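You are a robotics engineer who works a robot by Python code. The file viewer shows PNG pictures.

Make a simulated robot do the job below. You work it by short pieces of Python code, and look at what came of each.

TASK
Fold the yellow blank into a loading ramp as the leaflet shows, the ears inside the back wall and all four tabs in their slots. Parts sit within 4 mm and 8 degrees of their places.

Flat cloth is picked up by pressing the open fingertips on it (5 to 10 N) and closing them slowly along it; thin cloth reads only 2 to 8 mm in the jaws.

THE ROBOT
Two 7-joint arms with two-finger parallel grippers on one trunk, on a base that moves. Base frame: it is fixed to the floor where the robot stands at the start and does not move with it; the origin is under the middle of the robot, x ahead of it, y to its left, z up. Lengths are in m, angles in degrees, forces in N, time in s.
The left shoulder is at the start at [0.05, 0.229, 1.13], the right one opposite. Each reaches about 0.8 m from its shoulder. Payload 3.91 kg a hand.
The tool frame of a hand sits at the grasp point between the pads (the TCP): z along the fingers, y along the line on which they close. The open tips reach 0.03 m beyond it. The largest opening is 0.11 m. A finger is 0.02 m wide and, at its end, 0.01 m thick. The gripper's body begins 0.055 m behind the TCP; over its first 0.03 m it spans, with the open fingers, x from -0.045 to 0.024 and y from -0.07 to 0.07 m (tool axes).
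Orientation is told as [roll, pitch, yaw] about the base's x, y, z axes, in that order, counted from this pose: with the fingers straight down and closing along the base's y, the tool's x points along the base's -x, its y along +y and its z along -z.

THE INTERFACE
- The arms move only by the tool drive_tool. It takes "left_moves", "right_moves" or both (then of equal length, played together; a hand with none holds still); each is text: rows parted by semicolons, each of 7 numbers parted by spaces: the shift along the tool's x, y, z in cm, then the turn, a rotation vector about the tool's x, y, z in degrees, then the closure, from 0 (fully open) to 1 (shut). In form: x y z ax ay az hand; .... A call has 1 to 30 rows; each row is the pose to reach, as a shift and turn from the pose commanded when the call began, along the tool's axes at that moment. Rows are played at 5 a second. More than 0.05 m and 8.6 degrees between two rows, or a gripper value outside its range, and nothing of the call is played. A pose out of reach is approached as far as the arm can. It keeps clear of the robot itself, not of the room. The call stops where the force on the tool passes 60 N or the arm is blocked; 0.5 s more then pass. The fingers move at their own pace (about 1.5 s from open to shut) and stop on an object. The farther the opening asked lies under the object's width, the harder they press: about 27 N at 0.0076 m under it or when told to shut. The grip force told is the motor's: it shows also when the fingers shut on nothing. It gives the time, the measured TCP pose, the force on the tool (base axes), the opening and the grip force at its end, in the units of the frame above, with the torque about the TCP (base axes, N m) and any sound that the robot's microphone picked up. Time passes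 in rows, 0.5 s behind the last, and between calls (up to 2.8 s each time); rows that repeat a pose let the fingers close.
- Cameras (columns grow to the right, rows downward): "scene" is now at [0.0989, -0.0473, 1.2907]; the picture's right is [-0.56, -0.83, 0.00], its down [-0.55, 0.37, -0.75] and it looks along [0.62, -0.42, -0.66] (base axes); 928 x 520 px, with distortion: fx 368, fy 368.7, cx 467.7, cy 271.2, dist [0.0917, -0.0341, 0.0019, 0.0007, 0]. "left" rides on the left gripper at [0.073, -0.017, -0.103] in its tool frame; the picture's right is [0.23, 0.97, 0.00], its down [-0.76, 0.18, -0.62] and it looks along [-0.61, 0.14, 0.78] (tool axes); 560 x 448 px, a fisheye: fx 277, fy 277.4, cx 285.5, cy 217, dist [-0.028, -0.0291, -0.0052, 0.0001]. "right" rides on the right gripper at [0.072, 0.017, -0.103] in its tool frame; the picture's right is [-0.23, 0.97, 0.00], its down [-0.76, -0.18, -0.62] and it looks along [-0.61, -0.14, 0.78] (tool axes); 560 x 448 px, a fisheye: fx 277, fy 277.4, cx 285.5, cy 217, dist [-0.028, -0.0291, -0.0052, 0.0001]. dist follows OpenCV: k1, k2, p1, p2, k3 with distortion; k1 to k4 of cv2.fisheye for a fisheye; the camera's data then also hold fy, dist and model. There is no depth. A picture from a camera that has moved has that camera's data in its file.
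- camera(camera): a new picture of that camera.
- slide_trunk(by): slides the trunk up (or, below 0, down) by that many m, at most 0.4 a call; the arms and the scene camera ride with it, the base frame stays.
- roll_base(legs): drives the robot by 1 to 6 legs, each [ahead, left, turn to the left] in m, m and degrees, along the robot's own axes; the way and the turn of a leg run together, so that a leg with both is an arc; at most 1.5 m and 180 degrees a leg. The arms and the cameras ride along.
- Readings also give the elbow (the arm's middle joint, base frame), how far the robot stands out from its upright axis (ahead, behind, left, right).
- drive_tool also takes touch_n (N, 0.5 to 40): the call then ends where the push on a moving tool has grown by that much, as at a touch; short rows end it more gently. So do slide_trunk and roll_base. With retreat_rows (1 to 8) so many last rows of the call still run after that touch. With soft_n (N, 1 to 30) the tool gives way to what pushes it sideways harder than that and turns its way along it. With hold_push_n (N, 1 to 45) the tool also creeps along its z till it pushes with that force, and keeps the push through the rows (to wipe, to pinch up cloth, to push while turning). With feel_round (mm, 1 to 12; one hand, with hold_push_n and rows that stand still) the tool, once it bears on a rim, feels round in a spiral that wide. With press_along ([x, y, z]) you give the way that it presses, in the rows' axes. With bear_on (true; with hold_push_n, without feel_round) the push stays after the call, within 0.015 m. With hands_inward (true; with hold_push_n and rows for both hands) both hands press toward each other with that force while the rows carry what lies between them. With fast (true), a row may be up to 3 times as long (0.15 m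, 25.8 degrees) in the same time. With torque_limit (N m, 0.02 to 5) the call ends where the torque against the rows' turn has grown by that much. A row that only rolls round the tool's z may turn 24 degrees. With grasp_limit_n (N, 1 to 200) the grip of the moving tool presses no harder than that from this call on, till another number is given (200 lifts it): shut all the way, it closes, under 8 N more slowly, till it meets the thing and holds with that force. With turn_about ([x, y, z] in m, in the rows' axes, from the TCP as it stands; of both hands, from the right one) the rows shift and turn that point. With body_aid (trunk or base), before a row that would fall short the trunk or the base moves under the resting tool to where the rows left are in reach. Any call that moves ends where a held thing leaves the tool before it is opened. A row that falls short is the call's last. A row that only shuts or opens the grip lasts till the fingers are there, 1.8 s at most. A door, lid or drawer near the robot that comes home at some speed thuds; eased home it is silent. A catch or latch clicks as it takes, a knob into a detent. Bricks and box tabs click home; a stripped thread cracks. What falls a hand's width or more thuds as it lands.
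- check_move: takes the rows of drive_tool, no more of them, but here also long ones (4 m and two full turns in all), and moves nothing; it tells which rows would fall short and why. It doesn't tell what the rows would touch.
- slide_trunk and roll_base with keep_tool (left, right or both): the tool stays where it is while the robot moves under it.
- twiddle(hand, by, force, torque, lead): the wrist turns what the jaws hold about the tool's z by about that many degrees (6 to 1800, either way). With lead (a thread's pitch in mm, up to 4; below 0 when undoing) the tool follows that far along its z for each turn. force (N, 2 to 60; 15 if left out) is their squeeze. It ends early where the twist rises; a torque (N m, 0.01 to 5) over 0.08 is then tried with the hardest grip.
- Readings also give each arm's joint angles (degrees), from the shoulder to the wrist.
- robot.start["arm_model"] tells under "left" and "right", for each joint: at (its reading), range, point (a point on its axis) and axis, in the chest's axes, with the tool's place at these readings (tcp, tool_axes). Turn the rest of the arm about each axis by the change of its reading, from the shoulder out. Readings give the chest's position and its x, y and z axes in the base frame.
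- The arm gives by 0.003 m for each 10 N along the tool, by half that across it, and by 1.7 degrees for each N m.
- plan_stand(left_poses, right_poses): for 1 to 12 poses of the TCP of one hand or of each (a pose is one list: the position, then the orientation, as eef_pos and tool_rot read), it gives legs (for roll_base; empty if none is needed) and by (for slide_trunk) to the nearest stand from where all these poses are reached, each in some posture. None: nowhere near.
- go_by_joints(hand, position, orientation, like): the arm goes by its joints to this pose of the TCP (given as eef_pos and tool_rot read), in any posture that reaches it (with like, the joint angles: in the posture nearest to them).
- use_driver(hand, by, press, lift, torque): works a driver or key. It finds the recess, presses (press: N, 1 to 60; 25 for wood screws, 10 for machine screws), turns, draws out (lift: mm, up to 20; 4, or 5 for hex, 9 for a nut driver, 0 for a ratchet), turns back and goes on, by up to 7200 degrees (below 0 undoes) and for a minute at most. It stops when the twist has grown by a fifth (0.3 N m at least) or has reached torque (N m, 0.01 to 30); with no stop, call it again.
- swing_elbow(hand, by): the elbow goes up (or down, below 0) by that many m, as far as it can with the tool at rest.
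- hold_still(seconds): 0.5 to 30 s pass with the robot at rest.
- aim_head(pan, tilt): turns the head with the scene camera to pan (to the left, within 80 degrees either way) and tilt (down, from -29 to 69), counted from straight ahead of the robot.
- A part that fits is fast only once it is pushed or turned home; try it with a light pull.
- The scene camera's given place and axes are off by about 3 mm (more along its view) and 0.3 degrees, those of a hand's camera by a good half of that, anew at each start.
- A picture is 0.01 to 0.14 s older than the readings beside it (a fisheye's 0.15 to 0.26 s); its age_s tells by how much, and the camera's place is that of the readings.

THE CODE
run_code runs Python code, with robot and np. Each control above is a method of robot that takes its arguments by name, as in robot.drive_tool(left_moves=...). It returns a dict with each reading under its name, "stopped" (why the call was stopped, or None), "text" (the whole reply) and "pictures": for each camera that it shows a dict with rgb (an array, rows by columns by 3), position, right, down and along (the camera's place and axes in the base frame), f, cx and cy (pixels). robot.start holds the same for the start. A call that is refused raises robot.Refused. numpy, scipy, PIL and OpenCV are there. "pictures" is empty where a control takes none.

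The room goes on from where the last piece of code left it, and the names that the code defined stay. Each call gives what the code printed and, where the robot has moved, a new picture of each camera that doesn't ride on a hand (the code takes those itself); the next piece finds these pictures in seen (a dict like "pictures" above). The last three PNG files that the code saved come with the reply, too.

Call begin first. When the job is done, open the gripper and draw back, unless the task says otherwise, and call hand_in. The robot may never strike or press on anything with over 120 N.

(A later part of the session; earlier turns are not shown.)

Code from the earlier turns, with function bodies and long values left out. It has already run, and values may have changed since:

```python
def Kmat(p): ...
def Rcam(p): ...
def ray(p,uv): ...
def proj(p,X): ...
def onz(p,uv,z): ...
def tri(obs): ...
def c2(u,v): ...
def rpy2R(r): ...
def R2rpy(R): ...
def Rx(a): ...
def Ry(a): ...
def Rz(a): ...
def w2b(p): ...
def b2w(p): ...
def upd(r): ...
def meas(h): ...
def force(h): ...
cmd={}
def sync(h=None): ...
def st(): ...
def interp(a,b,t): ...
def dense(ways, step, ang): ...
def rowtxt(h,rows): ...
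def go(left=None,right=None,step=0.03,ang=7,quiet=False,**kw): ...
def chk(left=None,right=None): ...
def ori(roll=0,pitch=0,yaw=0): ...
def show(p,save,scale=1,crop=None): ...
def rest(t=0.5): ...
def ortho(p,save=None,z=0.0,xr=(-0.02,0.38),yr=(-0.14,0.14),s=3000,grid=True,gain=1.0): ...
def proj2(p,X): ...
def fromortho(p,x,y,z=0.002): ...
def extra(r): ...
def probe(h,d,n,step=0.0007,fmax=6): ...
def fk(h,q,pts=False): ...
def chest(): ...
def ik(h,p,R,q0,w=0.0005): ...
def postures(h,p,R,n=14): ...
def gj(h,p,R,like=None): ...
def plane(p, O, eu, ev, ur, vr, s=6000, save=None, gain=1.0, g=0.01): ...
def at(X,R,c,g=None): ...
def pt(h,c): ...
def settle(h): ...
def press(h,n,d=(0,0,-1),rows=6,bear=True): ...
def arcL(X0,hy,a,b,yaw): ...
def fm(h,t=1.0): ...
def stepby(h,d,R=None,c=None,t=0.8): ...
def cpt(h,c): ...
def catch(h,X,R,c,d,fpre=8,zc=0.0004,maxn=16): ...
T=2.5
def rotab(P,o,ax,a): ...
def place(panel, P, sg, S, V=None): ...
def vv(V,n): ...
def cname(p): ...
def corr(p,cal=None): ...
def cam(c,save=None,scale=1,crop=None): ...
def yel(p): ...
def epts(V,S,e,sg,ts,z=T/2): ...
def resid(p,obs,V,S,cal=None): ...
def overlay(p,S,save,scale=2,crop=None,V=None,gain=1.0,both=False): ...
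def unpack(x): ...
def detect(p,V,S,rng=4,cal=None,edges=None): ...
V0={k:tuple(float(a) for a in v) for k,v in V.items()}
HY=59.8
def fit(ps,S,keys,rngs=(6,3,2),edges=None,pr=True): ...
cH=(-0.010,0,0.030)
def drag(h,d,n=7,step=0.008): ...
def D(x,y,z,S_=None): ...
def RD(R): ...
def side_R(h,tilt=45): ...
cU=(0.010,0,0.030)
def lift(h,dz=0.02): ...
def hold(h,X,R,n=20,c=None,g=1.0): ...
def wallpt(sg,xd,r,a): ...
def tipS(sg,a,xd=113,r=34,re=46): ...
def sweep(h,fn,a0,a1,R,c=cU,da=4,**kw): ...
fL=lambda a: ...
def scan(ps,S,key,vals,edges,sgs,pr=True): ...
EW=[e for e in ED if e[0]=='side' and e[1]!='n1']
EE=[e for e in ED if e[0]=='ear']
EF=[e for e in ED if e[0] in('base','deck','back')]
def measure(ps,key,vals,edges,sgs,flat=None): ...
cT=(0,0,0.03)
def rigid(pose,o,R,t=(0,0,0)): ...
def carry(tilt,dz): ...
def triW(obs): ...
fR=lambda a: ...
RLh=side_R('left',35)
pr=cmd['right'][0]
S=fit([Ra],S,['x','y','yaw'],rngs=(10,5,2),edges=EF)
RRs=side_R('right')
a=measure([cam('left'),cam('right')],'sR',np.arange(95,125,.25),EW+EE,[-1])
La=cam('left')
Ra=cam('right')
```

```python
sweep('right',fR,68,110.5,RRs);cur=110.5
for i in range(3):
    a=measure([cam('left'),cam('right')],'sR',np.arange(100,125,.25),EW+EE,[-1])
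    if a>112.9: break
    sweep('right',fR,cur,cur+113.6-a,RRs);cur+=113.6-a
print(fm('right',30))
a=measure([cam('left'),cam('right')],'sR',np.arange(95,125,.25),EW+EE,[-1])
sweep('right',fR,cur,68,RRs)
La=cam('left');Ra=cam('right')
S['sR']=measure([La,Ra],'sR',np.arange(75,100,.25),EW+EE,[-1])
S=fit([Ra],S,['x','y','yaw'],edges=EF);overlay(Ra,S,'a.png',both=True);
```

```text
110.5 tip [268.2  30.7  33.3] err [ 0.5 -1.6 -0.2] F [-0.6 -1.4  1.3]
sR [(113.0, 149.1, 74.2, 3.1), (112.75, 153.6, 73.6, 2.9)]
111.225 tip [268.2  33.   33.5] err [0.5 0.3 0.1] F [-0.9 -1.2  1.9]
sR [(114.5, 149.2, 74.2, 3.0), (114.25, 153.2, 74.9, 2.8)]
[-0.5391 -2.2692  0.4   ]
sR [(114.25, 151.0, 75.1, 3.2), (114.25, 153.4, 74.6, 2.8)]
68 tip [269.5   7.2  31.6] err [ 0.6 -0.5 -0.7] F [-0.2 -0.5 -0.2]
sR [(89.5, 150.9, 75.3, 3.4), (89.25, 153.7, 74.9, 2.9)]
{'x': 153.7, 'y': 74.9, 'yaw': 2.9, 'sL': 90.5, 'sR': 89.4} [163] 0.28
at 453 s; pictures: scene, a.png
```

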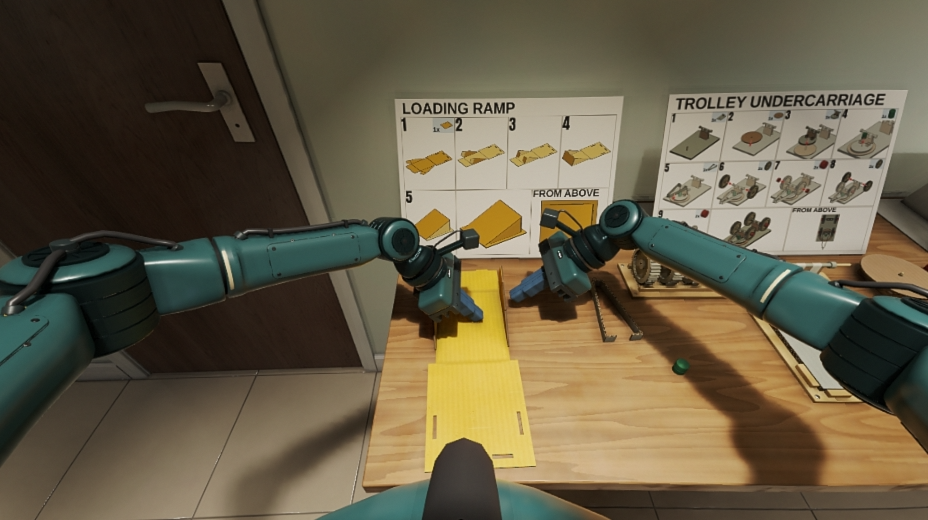

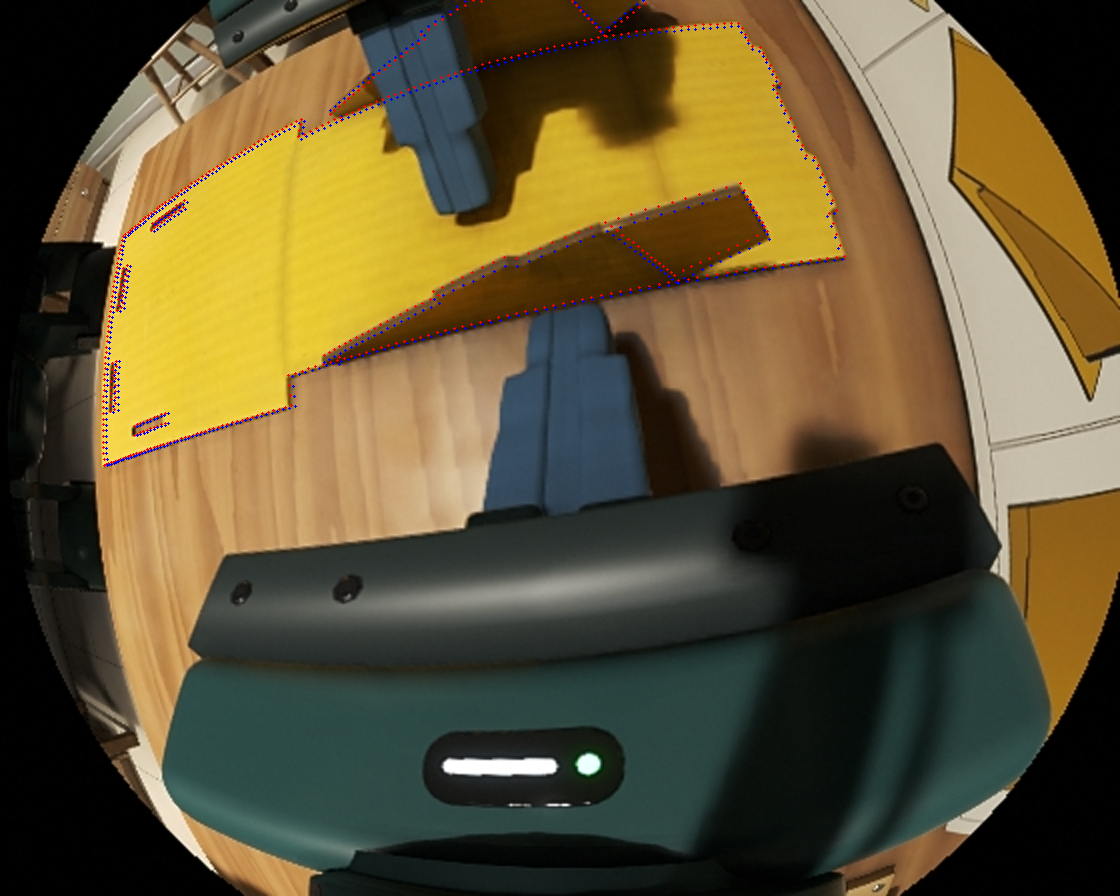

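```python
settle('right')
go(right=(cmd['right'][0]+[0,-0.02,0.05],),quiet=True)
sync('left');p,R=cmd['left'];go(left=(p-R[:,2]*0.03,),quiet=True);settle('left')
go(left=[(cmd['left'][0]+[0,0.03,0.07],),([0.14,0.36,0.17],side_R('left',35))],quiet=True)
RG=RD(ori(0,0,0))
go(right=at(D(95,-HY,85),RG,cT,0.7),quiet=True);settle('right')
go(right=at(D(95,-HY,55),RG,cT,0.7),quiet=True);rest()
Ra=cam('right');S=fit([Ra],S,['x','y','yaw'],edges=EF);scan([Ra],S,'sR',np.arange(80,100,.25),EW+EE,[-1]);scan([Ra],S,'sL',np.arange(80,100,.25),EW+EE,[1]);overlay(Ra,S,'a.png',both=True);st()
Snew=dict(S,x=120,y=47,yaw=90.)
def moved(pose,S0,S1,t=1.0,dz=0.0):
    c0=D(28,0,0,S0);c1=D(28,0,0,S1);return rigid(pose,c0,Rz((S1['yaw']-S0['yaw'])*t),(c1-c0)*t+[0,0,dz])
G=at(D(95,-HY,11),RG,cT)
chk(right=[G]+[moved(G,S,Snew,t) for t in(.25,.5,.75,1)]);print(moved(G,S,Snew))
```

```text
{'x': 150.7, 'y': 78.5, 'yaw': 3.3, 'sL': 90.5, 'sR': 89.4} [40] 0.45
sR each [88.25] all 88.25
sL each [80.0] all 80.0
left p [139.7 358.1 170. ] rpy [-0.2 35.  93. ] F [-0.5  0.3 -0.2] w 0.0 gf 21.7 cmd-meas [0.3 1.9 0. ]
right p [252.4  20.1  85.1] rpy [-0.2  0.   3. ] F [ 0.4 -0.2 -0.4] w 0.0329 gf 0.0 cmd-meas [-0.8 -0.  -0.1]
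every row is in reach
(array([0.1798, 0.142 , 0.041 ]), array([[-0.007, -1.   ,  0.   ],
       [-1.   ,  0.007,  0.   ],
       [ 0.   ,  0.   , -1.   ]]))
at 464 s; pictures: scene, a.png
```

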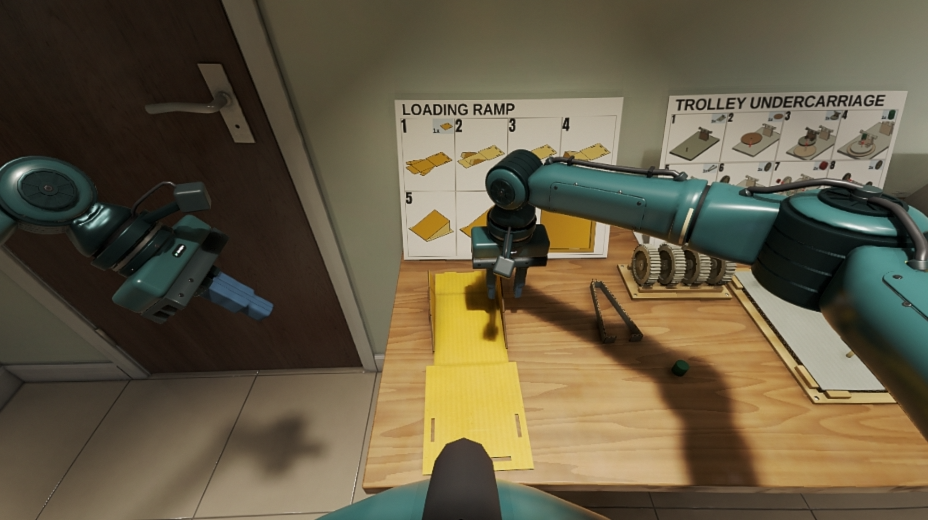

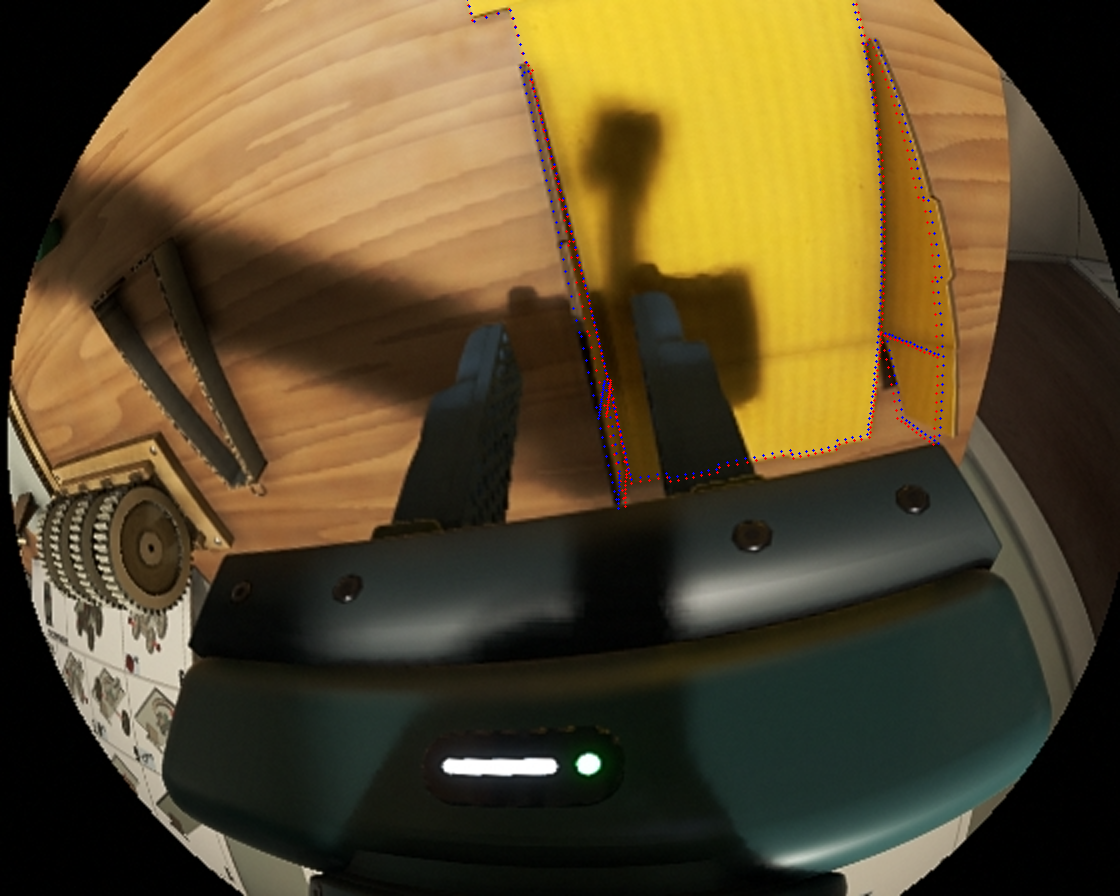

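```python
for i in range(2):
    Ra=cam('right');Sn=cam('scene');S=fit([Ra],S,['x','y','yaw'],edges=EF)
    scan([Ra],S,'sR',np.arange(70,100,.25),EW+EE,[-1]);a=scan([Ra],S,'sL',np.arange(60,100,.25),EW+EE,[1])
    if i==0: rest(30);rest(30)
S['sL']=a;overlay(Ra,S,'a.png',scale=4,crop=(240,0,510,260),both=True);
```

```text
{'x': 150.7, 'y': 78.5, 'yaw': 3.3, 'sL': 90.5, 'sR': 89.4} [39] 0.44
sR each [88.25] all 88.25
sL each [79.75] all 79.75
{'x': 150.7, 'y': 78.5, 'yaw': 3.3, 'sL': 90.5, 'sR': 89.4} [38] 0.45
sR each [88.25] all 88.25
sL each [80.0] all 80.0
at 524 s; pictures: scene, a.png
```

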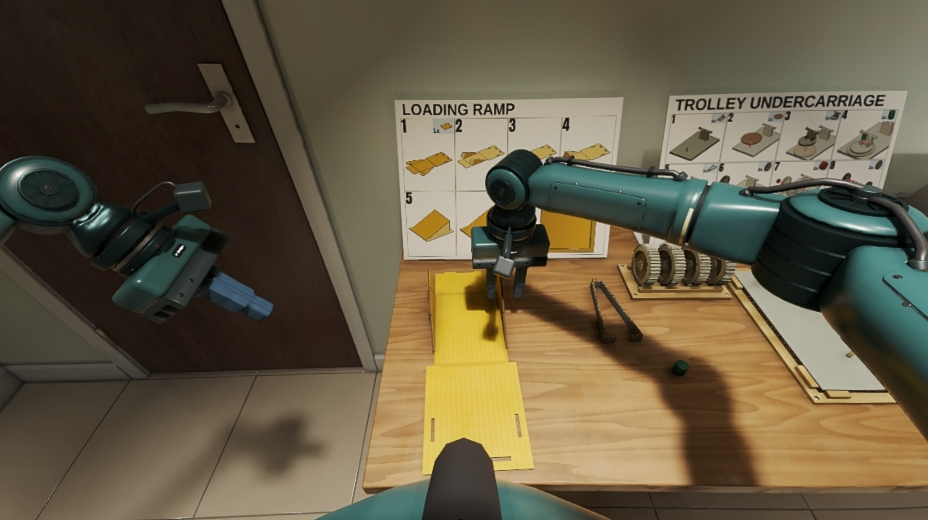

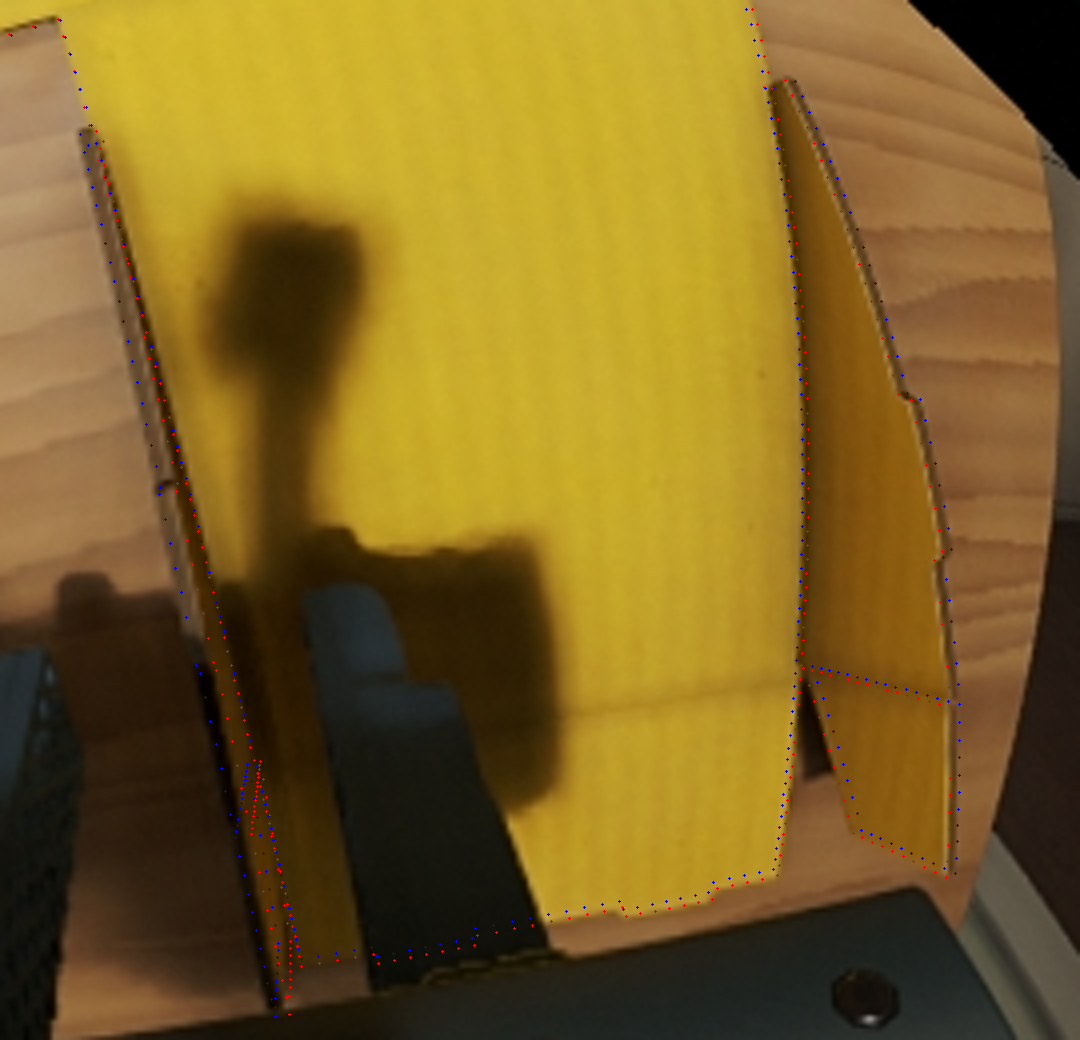

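```python
RG=RD(ori(0,0,0));G=at(D(95,-HY,11),RG,cT,0.7)
go(right=G,quiet=True)
go(right=[(None,None,0.85),(None,None,0.9)],quiet=True)
go(right=[(None,None,1.0)]*2,grasp_limit_n=15,quiet=True)
G=cmd['right']
go(right=[moved(G,S,Snew,t,0.0007) for t in np.linspace(0,1,25)[1:]])
go(right=[(None,None,0.9),(None,None,0.8),(None,None,0.7)],grasp_limit_n=200,quiet=True)
go(right=(cmd['right'][0]+[0,0,0.07],),quiet=True);settle('right')
Ra=cam('right');Sn=cam('scene');S=dict(S,x=120,y=47,yaw=90)
S=fit([Ra],S,['x','y','yaw'],rngs=(10,5,2),edges=EF);S['sR']=scan([Ra],S,'sR',np.arange(70,100,.25),EW+EE,[-1]);S['sL']=scan([Ra],S,'sL',np.arange(60,100,.25),EW+EE,[1]);overlay(Ra,S,'a.png');
```

```text
left p [139.7 358.1 170. ] rpy [-0.2 35.  93. ] F [-0.5 -0.3 -0.1] w 0.0 gf 21.3 cmd-meas [0.3 1.9 0. ]
right p [180.5 141.   40.7] rpy [-0.2 -0.1 89.9] F [ 0.5 -0.  -0.5] w 0.0028 gf 16.6 cmd-meas [-0.7  1.   1. ]
{'x': 119.5, 'y': 46.9, 'yaw': 89.8, 'sL': 80.0, 'sR': 89.4} [46] 0.31
sR each [89.5] all 89.5
sL each [80.25] all 80.25
at 535 s; pictures: scene, a.png
```

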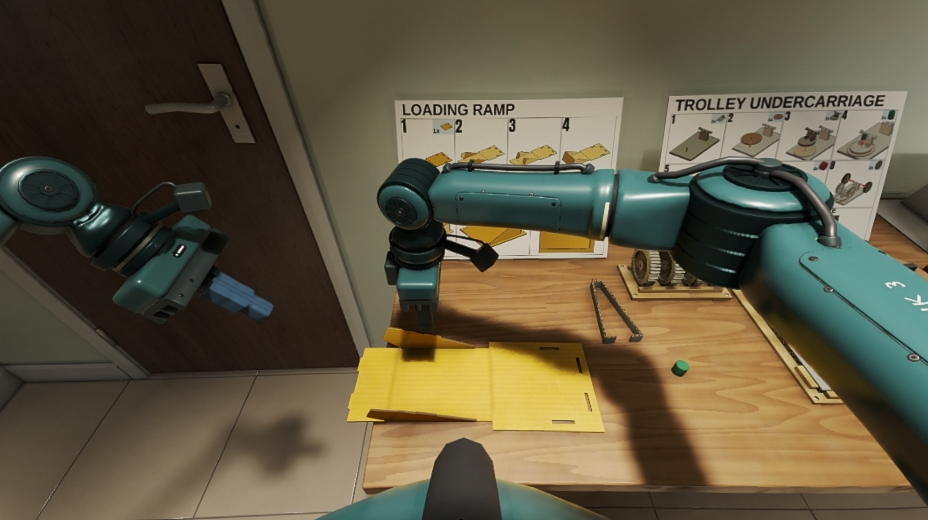

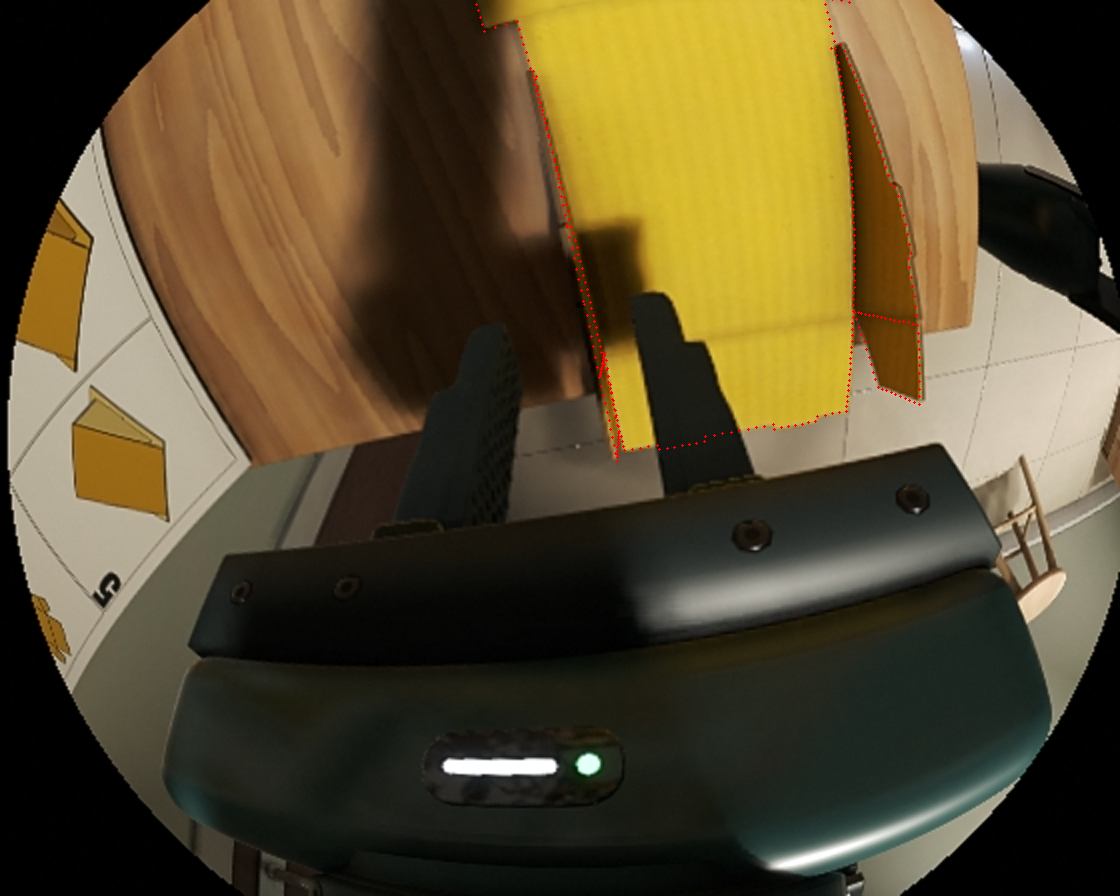

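```python
CORN=np.array([[a,b,0.030] for a in(-.01,.01) for b in(-.01,.01)])
def sup(R,d): return CORN[np.argmax((CORN@R.T)@np.array(d,float))]
RH=Rx(45)@ori(0,0,-90)
go(right=[([0.15,0.08,0.15],ori(10,0,30),1.0),([0.13,0.05,0.13],ori(10,0,-30),1.0),at(D(55,0,50),RH,cH,1.0)],quiet=True)
hold('right',D(55,0,2.5),RH,18)
Ra=cam('right');S=fit([Ra],S,['x','y','yaw'],edges=EF)
RE=ori(-30,0,0)
def wall_d(sg,a): a=np.radians(a);return Rz(S['yaw'])@np.array([0,-sg*np.sin(a),np.cos(a)])
cW=sup(RE,wall_d(1,105));print(cW)
fL2=lambda a:wallpt(1,116,30,a)
w=[at(fL2(65)+[0,0.02,0.07],RE,cW,1.0),at(fL2(65),RE,cW,1.0)]
chk(left=w)
go(left=w[:1],quiet=True);settle('left');go(left=w[1:])
sweep('left',fL2,65,100,RE,cW)
measure([cam('right')],'sL',np.arange(80,125,.25),EW+EE,[1])
sweep('left',fL2,100,65,RE,cW)
La=cam('left');Ra=cam('right')
S['sL']=measure([Ra],'sL',np.arange(70,105,.25),EW+EE,[1]);overlay(Ra,S,'a.png');overlay(La,S,'b.png');
```

```text
>> ["stopped in row 4 (right hand): the force on the tool changed by as much as was asked; the commanded pose now lies on the row's line, as far along as the tool got"]
STOPPED stopped in row 4 (right hand): the force on the tool changed by as much as was asked; the commanded pose now lies on the row's line, as far along as the tool got
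hold right [123.2 104.2   2.1] [ 0.3  0.2 17.3]
{'x': 123.8, 'y': 48.3, 'yaw': 89.9, 'sL': 80.2, 'sR': 89.5} [34] 0.32
[-0.01  0.01  0.03]
every row is in reach
left p [ 39.6 171.8  58.2] rpy [-29.9   0.    0.1] F [-0.6  0.6  0.4] w 0.0 gf 21.2 cmd-meas [ 0.7 -1.1  0.7]
right p [122.6  89.5  30.2] rpy [  0.6  45.9 -89.5] F [-0.4 -0.4 17.6] w 0.0 gf 21.6 cmd-meas [0.4 0.2 0. ]
100 tip [ 66.5 166.8  33.5] err [-1.6  2.4  2.5] F [-1.1 -0.4 -0.2]
sL [(102.75, 123.2, 44.8, 89.9)]
65 tip [ 50.2 165.5  29.5] err [-0.1  1.1  1.6] F [0.1 0.  0.9]
sL [(91.0, 123.2, 45.2, 89.8)]
at 557 s; pictures: scene, a.png, b.png
```

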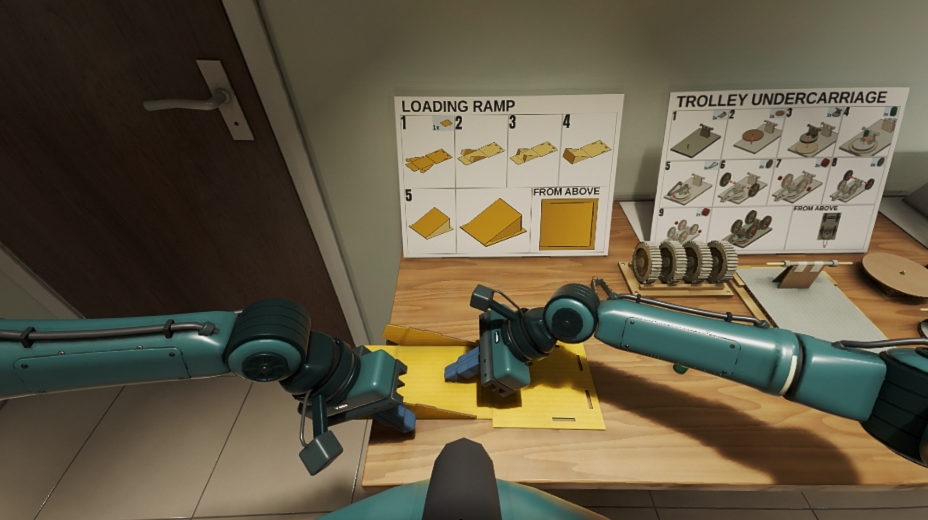

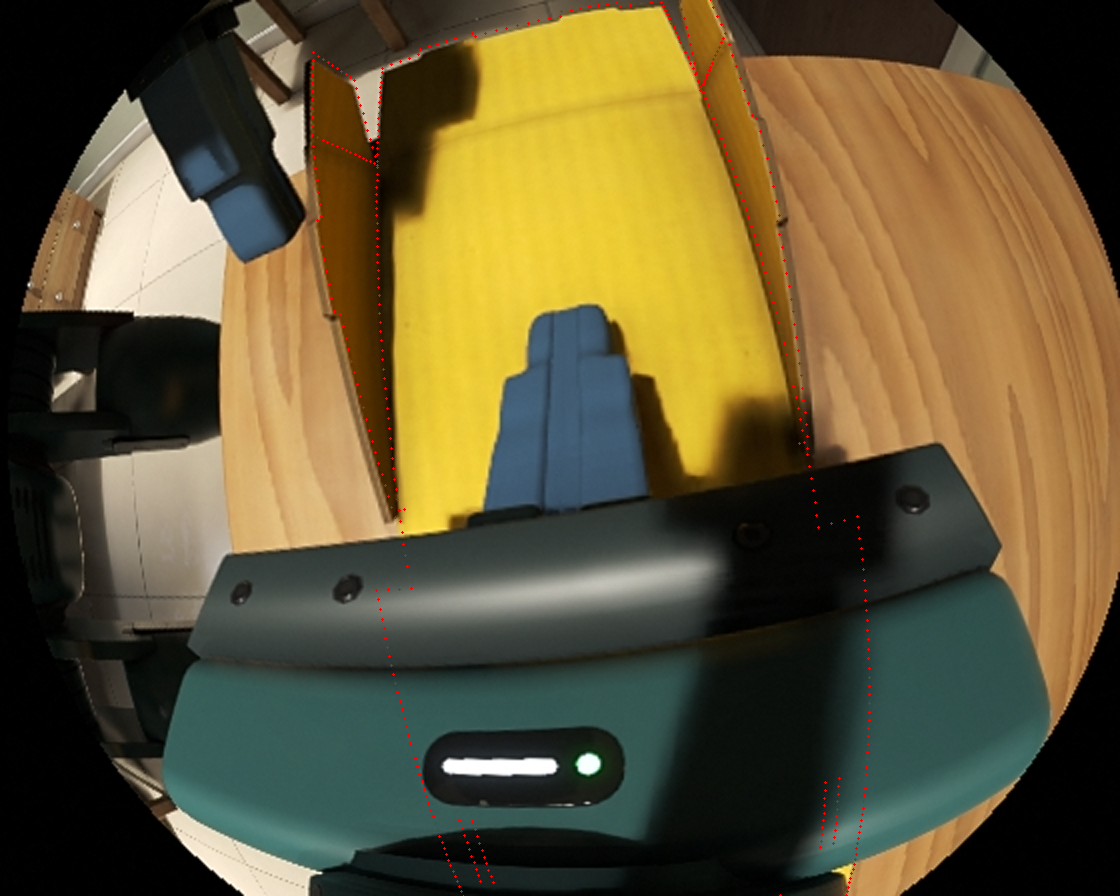

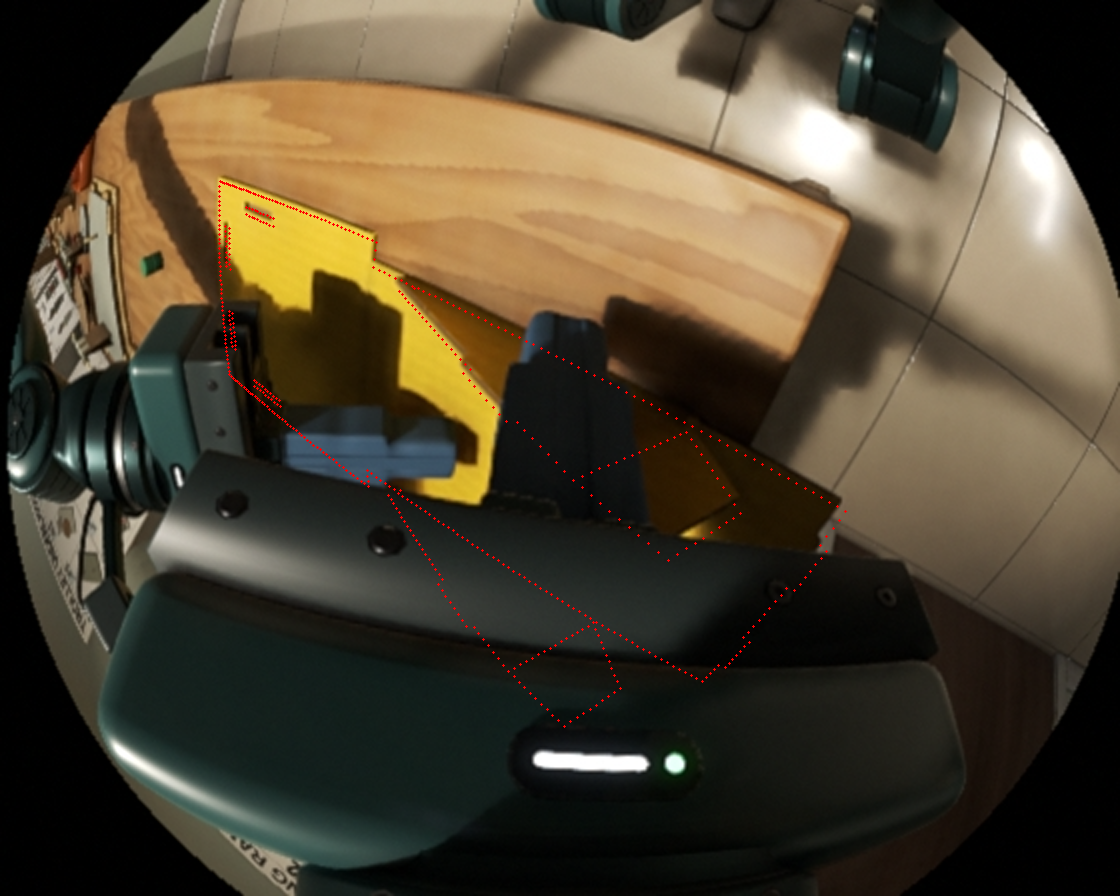

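```python
S['sL']=90.5;S['sR']=89.5
S=fit([La],S,['x','y','yaw'],edges=EF);fit([cam('scene')],S,['x','y','yaw'],edges=EF)
e2=np.array(V0['e2']);uE=np.array(V0['w1'])-e2;uE/=np.linalg.norm(uE);nE=np.array([uE[1],-uE[0]])
def earpt(sg,e,n=27,u=18,wall=90):
    k='L' if sg>0 else 'R';S2=dict(S);S2['s'+k]=wall;S2['e'+k]=e
    P=e2+nE*n+uE*u;a=place('ear',[[*P,-T/2],[*P,0]],sg,S2);d=a[1]-a[0]
    return a[0],d/np.linalg.norm(d)
def earR(sg,e): return RE@Rz(sg*max(0,e-50)*0.6)
for sg in(1,-1):
    for e in(0,45,70,90,115,120):
        X,d=earpt(sg,e);print(sg,e,np.round(X*1000),np.round(earR(sg,e).T@d,2),sup(earR(sg,e),d))
```

```text
{'x': 121.2, 'y': 45.3, 'yaw': 89.7, 'sL': 90.5, 'sR': 89.5} [74] 0.36
{'x': 122.3, 'y': 46.1, 'yaw': 89.7, 'sL': 90.5, 'sR': 89.5} [76] 0.4
1 0 [ 61. 211.  31.] [-1. -0.  0.] [-0.01 -0.01  0.03]
1 45 [ 80. 205.  29.] [-0.7  -0.45  0.55] [-0.01 -0.01  0.03]
1 70 [ 87. 196.  25.] [-0.45 -0.51  0.73] [-0.01 -0.01  0.03]
1 90 [ 89. 187.  22.] [-0.25 -0.58  0.78] [-0.01 -0.01  0.03]
1 115 [ 87. 177.  18.] [-0.03 -0.71  0.7 ] [-0.01 -0.01  0.03]
1 120 [ 86. 175.  17.] [ 0.01 -0.74  0.67] [ 0.01 -0.01  0.03]
-1 0 [183. 211.  31.] [ 1.  0. -0.] [0.01 0.01 0.03]
-1 45 [164. 204.  29.] [ 0.71 -0.44  0.55] [ 0.01 -0.01  0.03]
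-1 70 [157. 196.  25.] [ 0.46 -0.5   0.73] [ 0.01 -0.01  0.03]
-1 90 [155. 187.  22.] [ 0.26 -0.57  0.78] [ 0.01 -0.01  0.03]
-1 115 [157. 176.  18.] [ 0.03 -0.71  0.71] [ 0.01 -0.01  0.03]
-1 120 [158. 174.  17.] [-0.   -0.74  0.67] [-0.01 -0.01  0.03]
at 557 s; pictures: none, as the robot has not moved
```

```python
def earpose(sg,e,n=27,u=21):
    X,d=earpt(sg,e,n,u);return at(X,earR(sg,e),(-0.01*sg,-0.01,0.03),1.0)
def earsweep(sg,e0,e1,de=6):
    n=max(1,int(np.ceil(abs(e1-e0)/de)))
    go(left=[earpose(sg,e) for e in np.linspace(e0,e1,n+1)[1:]],quiet=True);F=fm('left',0.5)
    print(e1,'err',np.round((meas('left')[0]-cmd['left'][0])*1000,1),'F',np.round(F,1))
settle('left')
p,R,g=earpose(1,-25)
chk(left=[(p,R)]+[earpose(1,e) for e in(0,45,90,115)])
go(left=[(cmd['left'][0]+[-0.006,0,0],),(p,R)],quiet=True)
earsweep(1,-25,60)
Ra=cam('right','a.png',2)
earsweep(1,60,110)
Ra=cam('right','b.png',2);La=cam('left','c.png',2)
```

```text
every row is in reach
60 err [-1.8  1.4  0. ] F [-1.6  0.7  2. ]
110 err [-1.2  3.9  1.1] F [-1.3  8.   6.4]
at 566 s; pictures: scene, a.png, b.png, c.png
```

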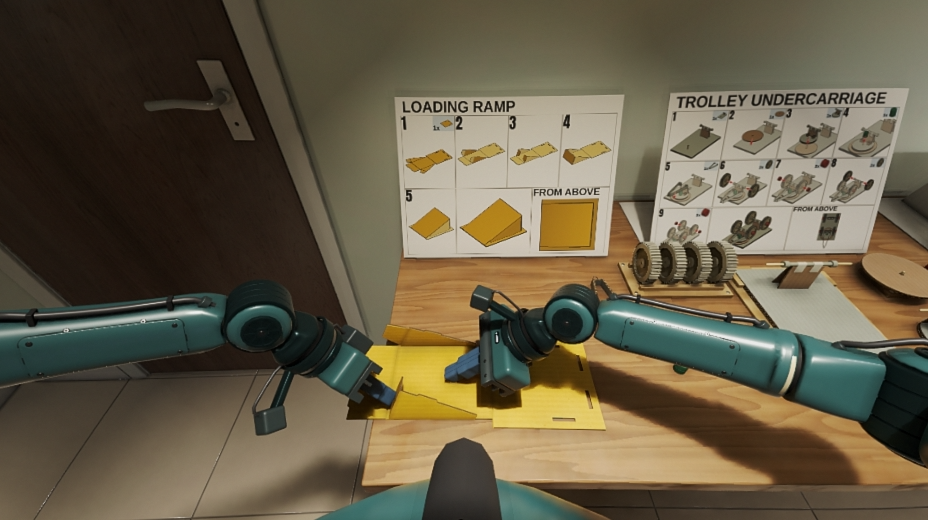

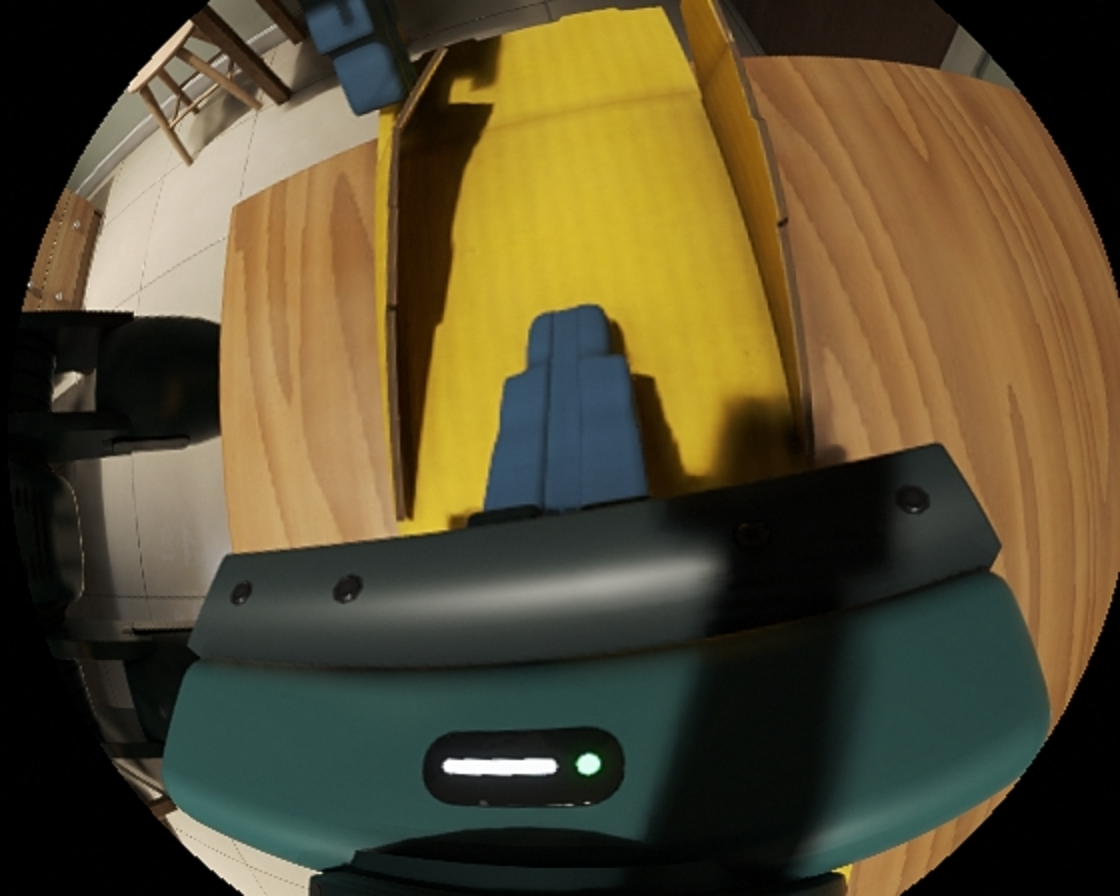

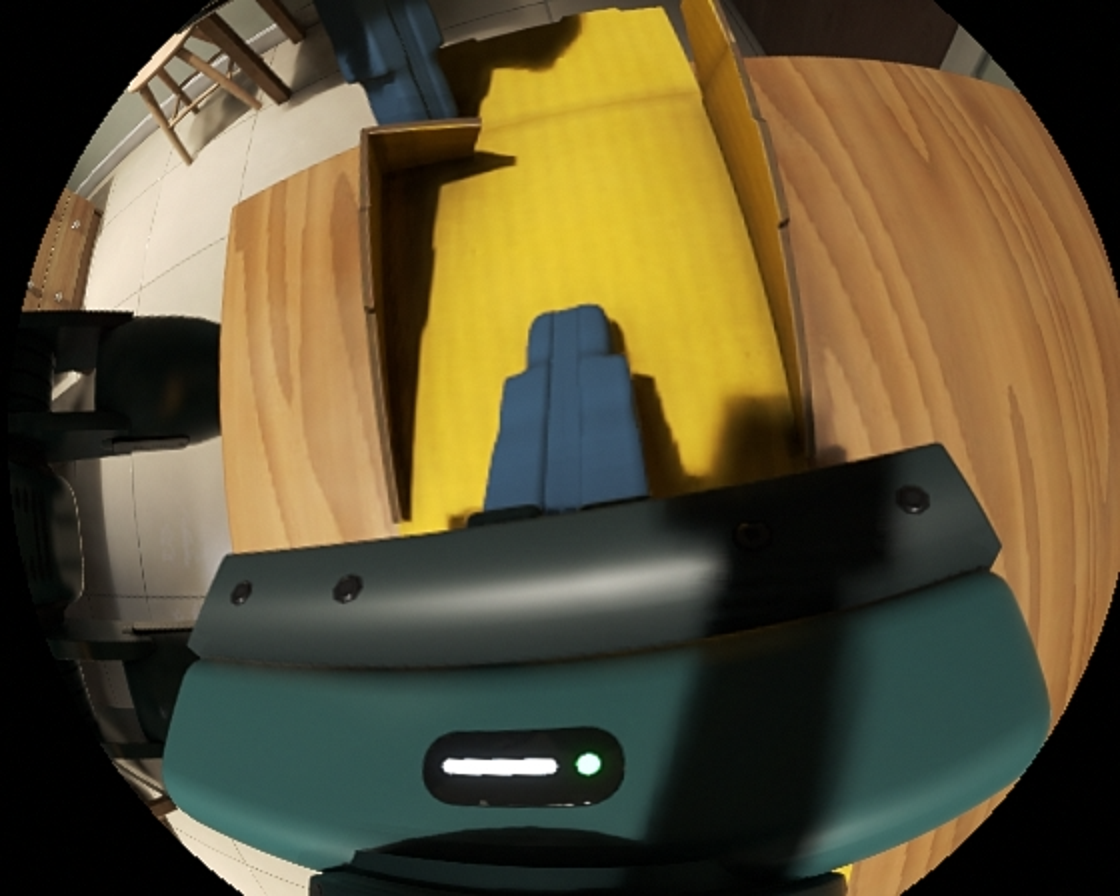

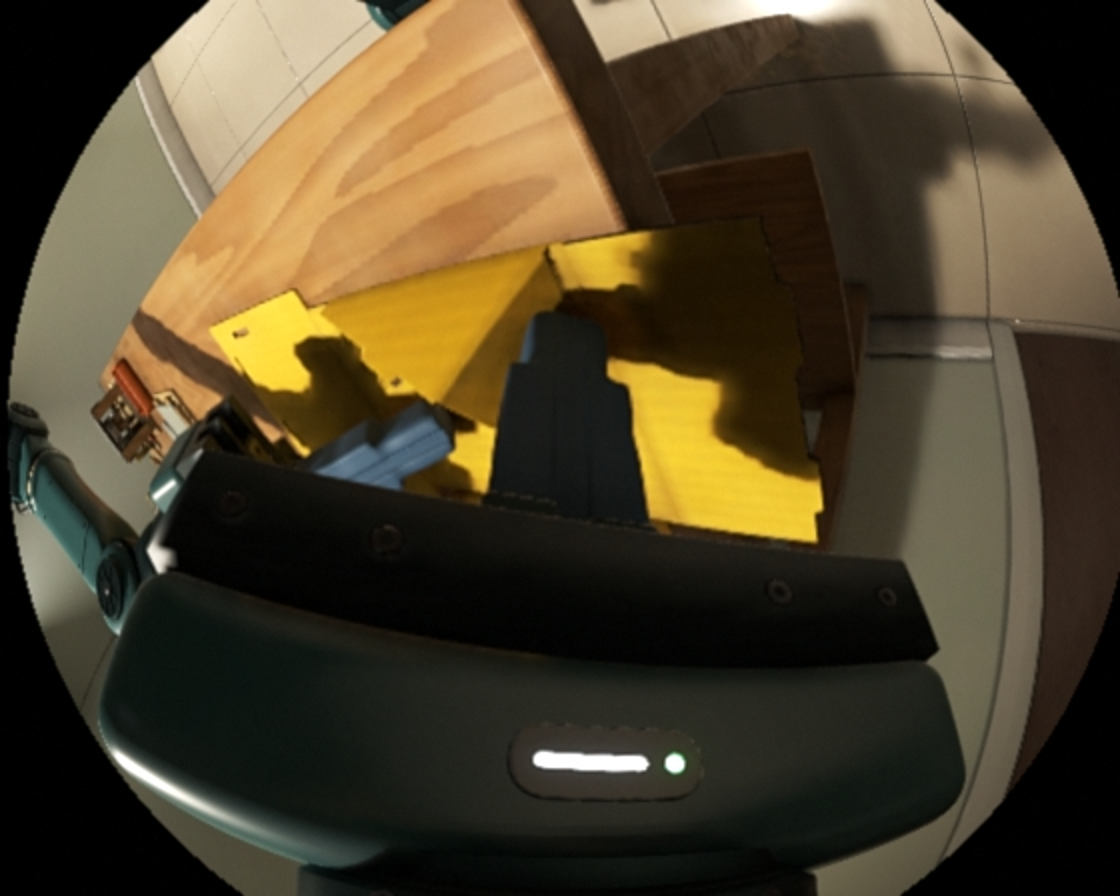

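```python
earsweep(1,110,80)
p,R=cmd['left'];go(left=[(p+[0,0.02,0.0],),(p+[0,0.04,0.03],)],quiet=True);settle('left')
go(left=([0.10,0.27,0.11],Rx(-35)@ori(0,0,90)),quiet=True);rest()
La=cam('left');Ra=cam('right')
S=fit([La],S,['x','y','yaw'],edges=EF)
S['sL']=scan([La],S,'sL',np.arange(70,115,.25),EW,[1]);S['eL']=scan([La],S,'eL',np.arange(20,100,.5),EE,[1]);S['sR']=scan([La],S,'sR',np.arange(70,115,.25),EW,[-1])
overlay(La,S,'a.png',both=True);overlay(Ra,S,'b.png');
```

```text
80 err [-1.9  1.8 -0.4] F [-1.2 -0.2  0.4]
{'x': 121.6, 'y': 48.5, 'yaw': 90.0, 'sL': 90.5, 'sR': 89.5} [47] 0.25
sL each [93.75] all 93.75
eL each [54.5] all 54.5
sR each [106.5] all 106.5
at 573 s; pictures: scene, a.png, b.png
```

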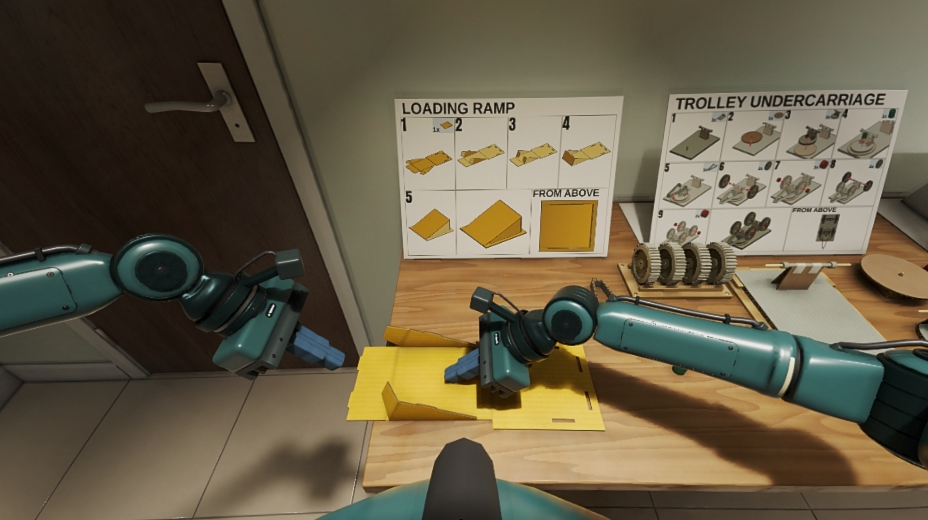

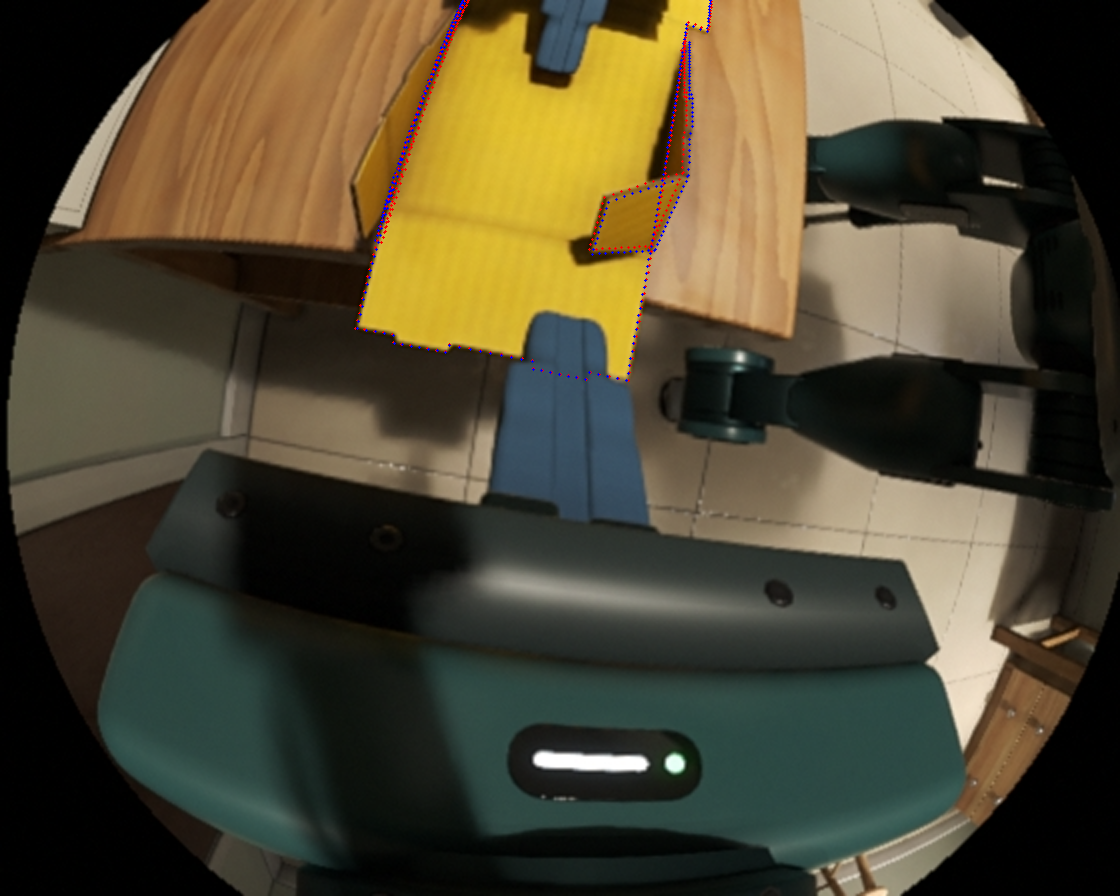

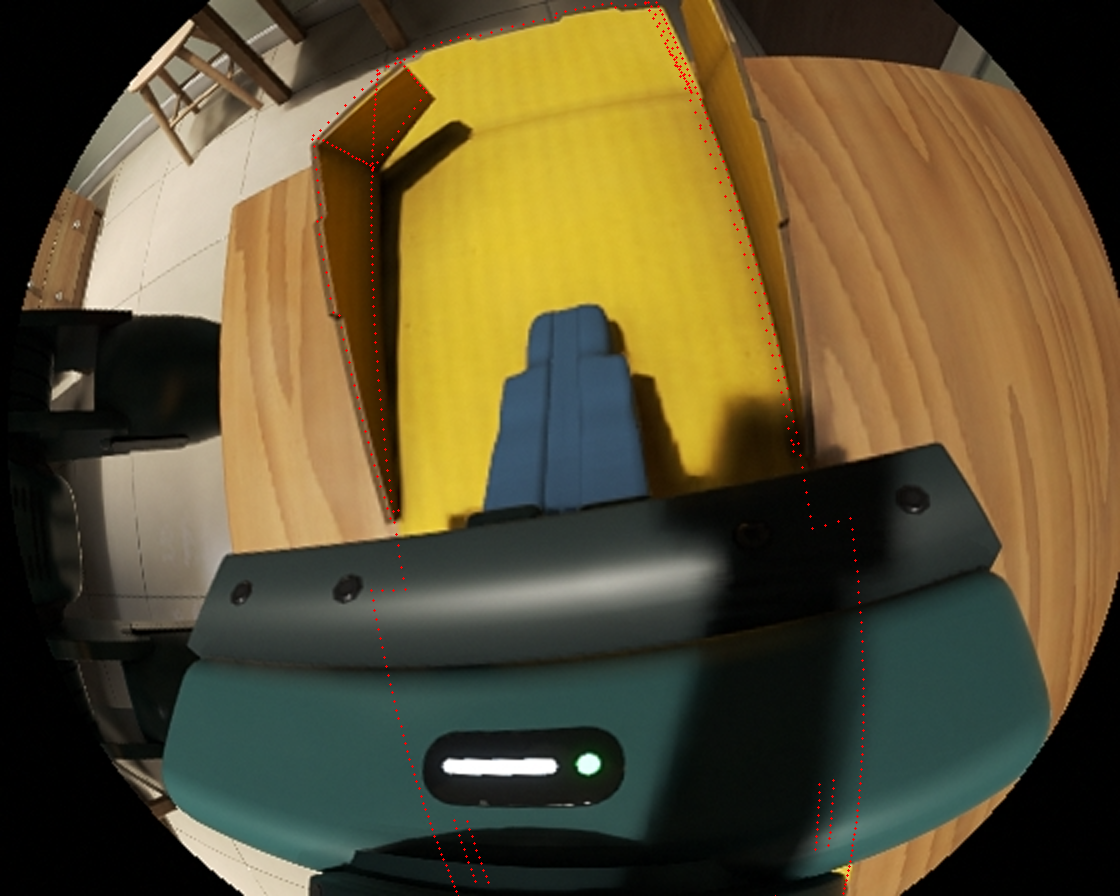

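```python
S['sR']=89.5
def fork(sg,e,n=22,u=25,wall=90,g=None,up=0):
    k='L' if sg>0 else 'R';S2=dict(S);S2['s'+k]=wall;S2['e'+k]=e
    P=e2+nE*n+uE*(u+up);a=place('ear',[[*P,0],[*(P+nE),0],[*(P+uE),0]],sg,S2)
    nn=(a[1]-a[0])*1000;uu=(a[2]-a[0])*1000
    x=-nn if sg>0 else nn;z=-uu;R=np.stack([x,np.cross(z,x),z],1)
    return at(a[0],R,cT,g)
print(R2rpy(fork(1,55)[1]),R2rpy(fork(1,118)[1]),R2rpy(fork(-1,0)[1]),R2rpy(fork(-1,118)[1]))
chk(left=[fork(1,55,up=45),fork(1,55),fork(1,85),fork(1,118),fork(1,90,up=45),fork(-1,0,up=45),fork(-1,0),fork(-1,60),fork(-1,118)])
```

```text
[ 17.5076 -11.8952  33.1614] [ 18.7786   9.7128 -26.3907] [  0.      21.061  -90.0005] [18.7786 -9.7128 26.3896]
left hand would fall short: row 6, 7, 8 (row 6: joint 6, 7 at its end (1 is at the shoulder); short by 0.053 m and 149.0 degrees; another posture of the arm reaches the last pose; with body_aid the robot looks for a place from which the rows are in reach)
at 573 s; pictures: scene
```

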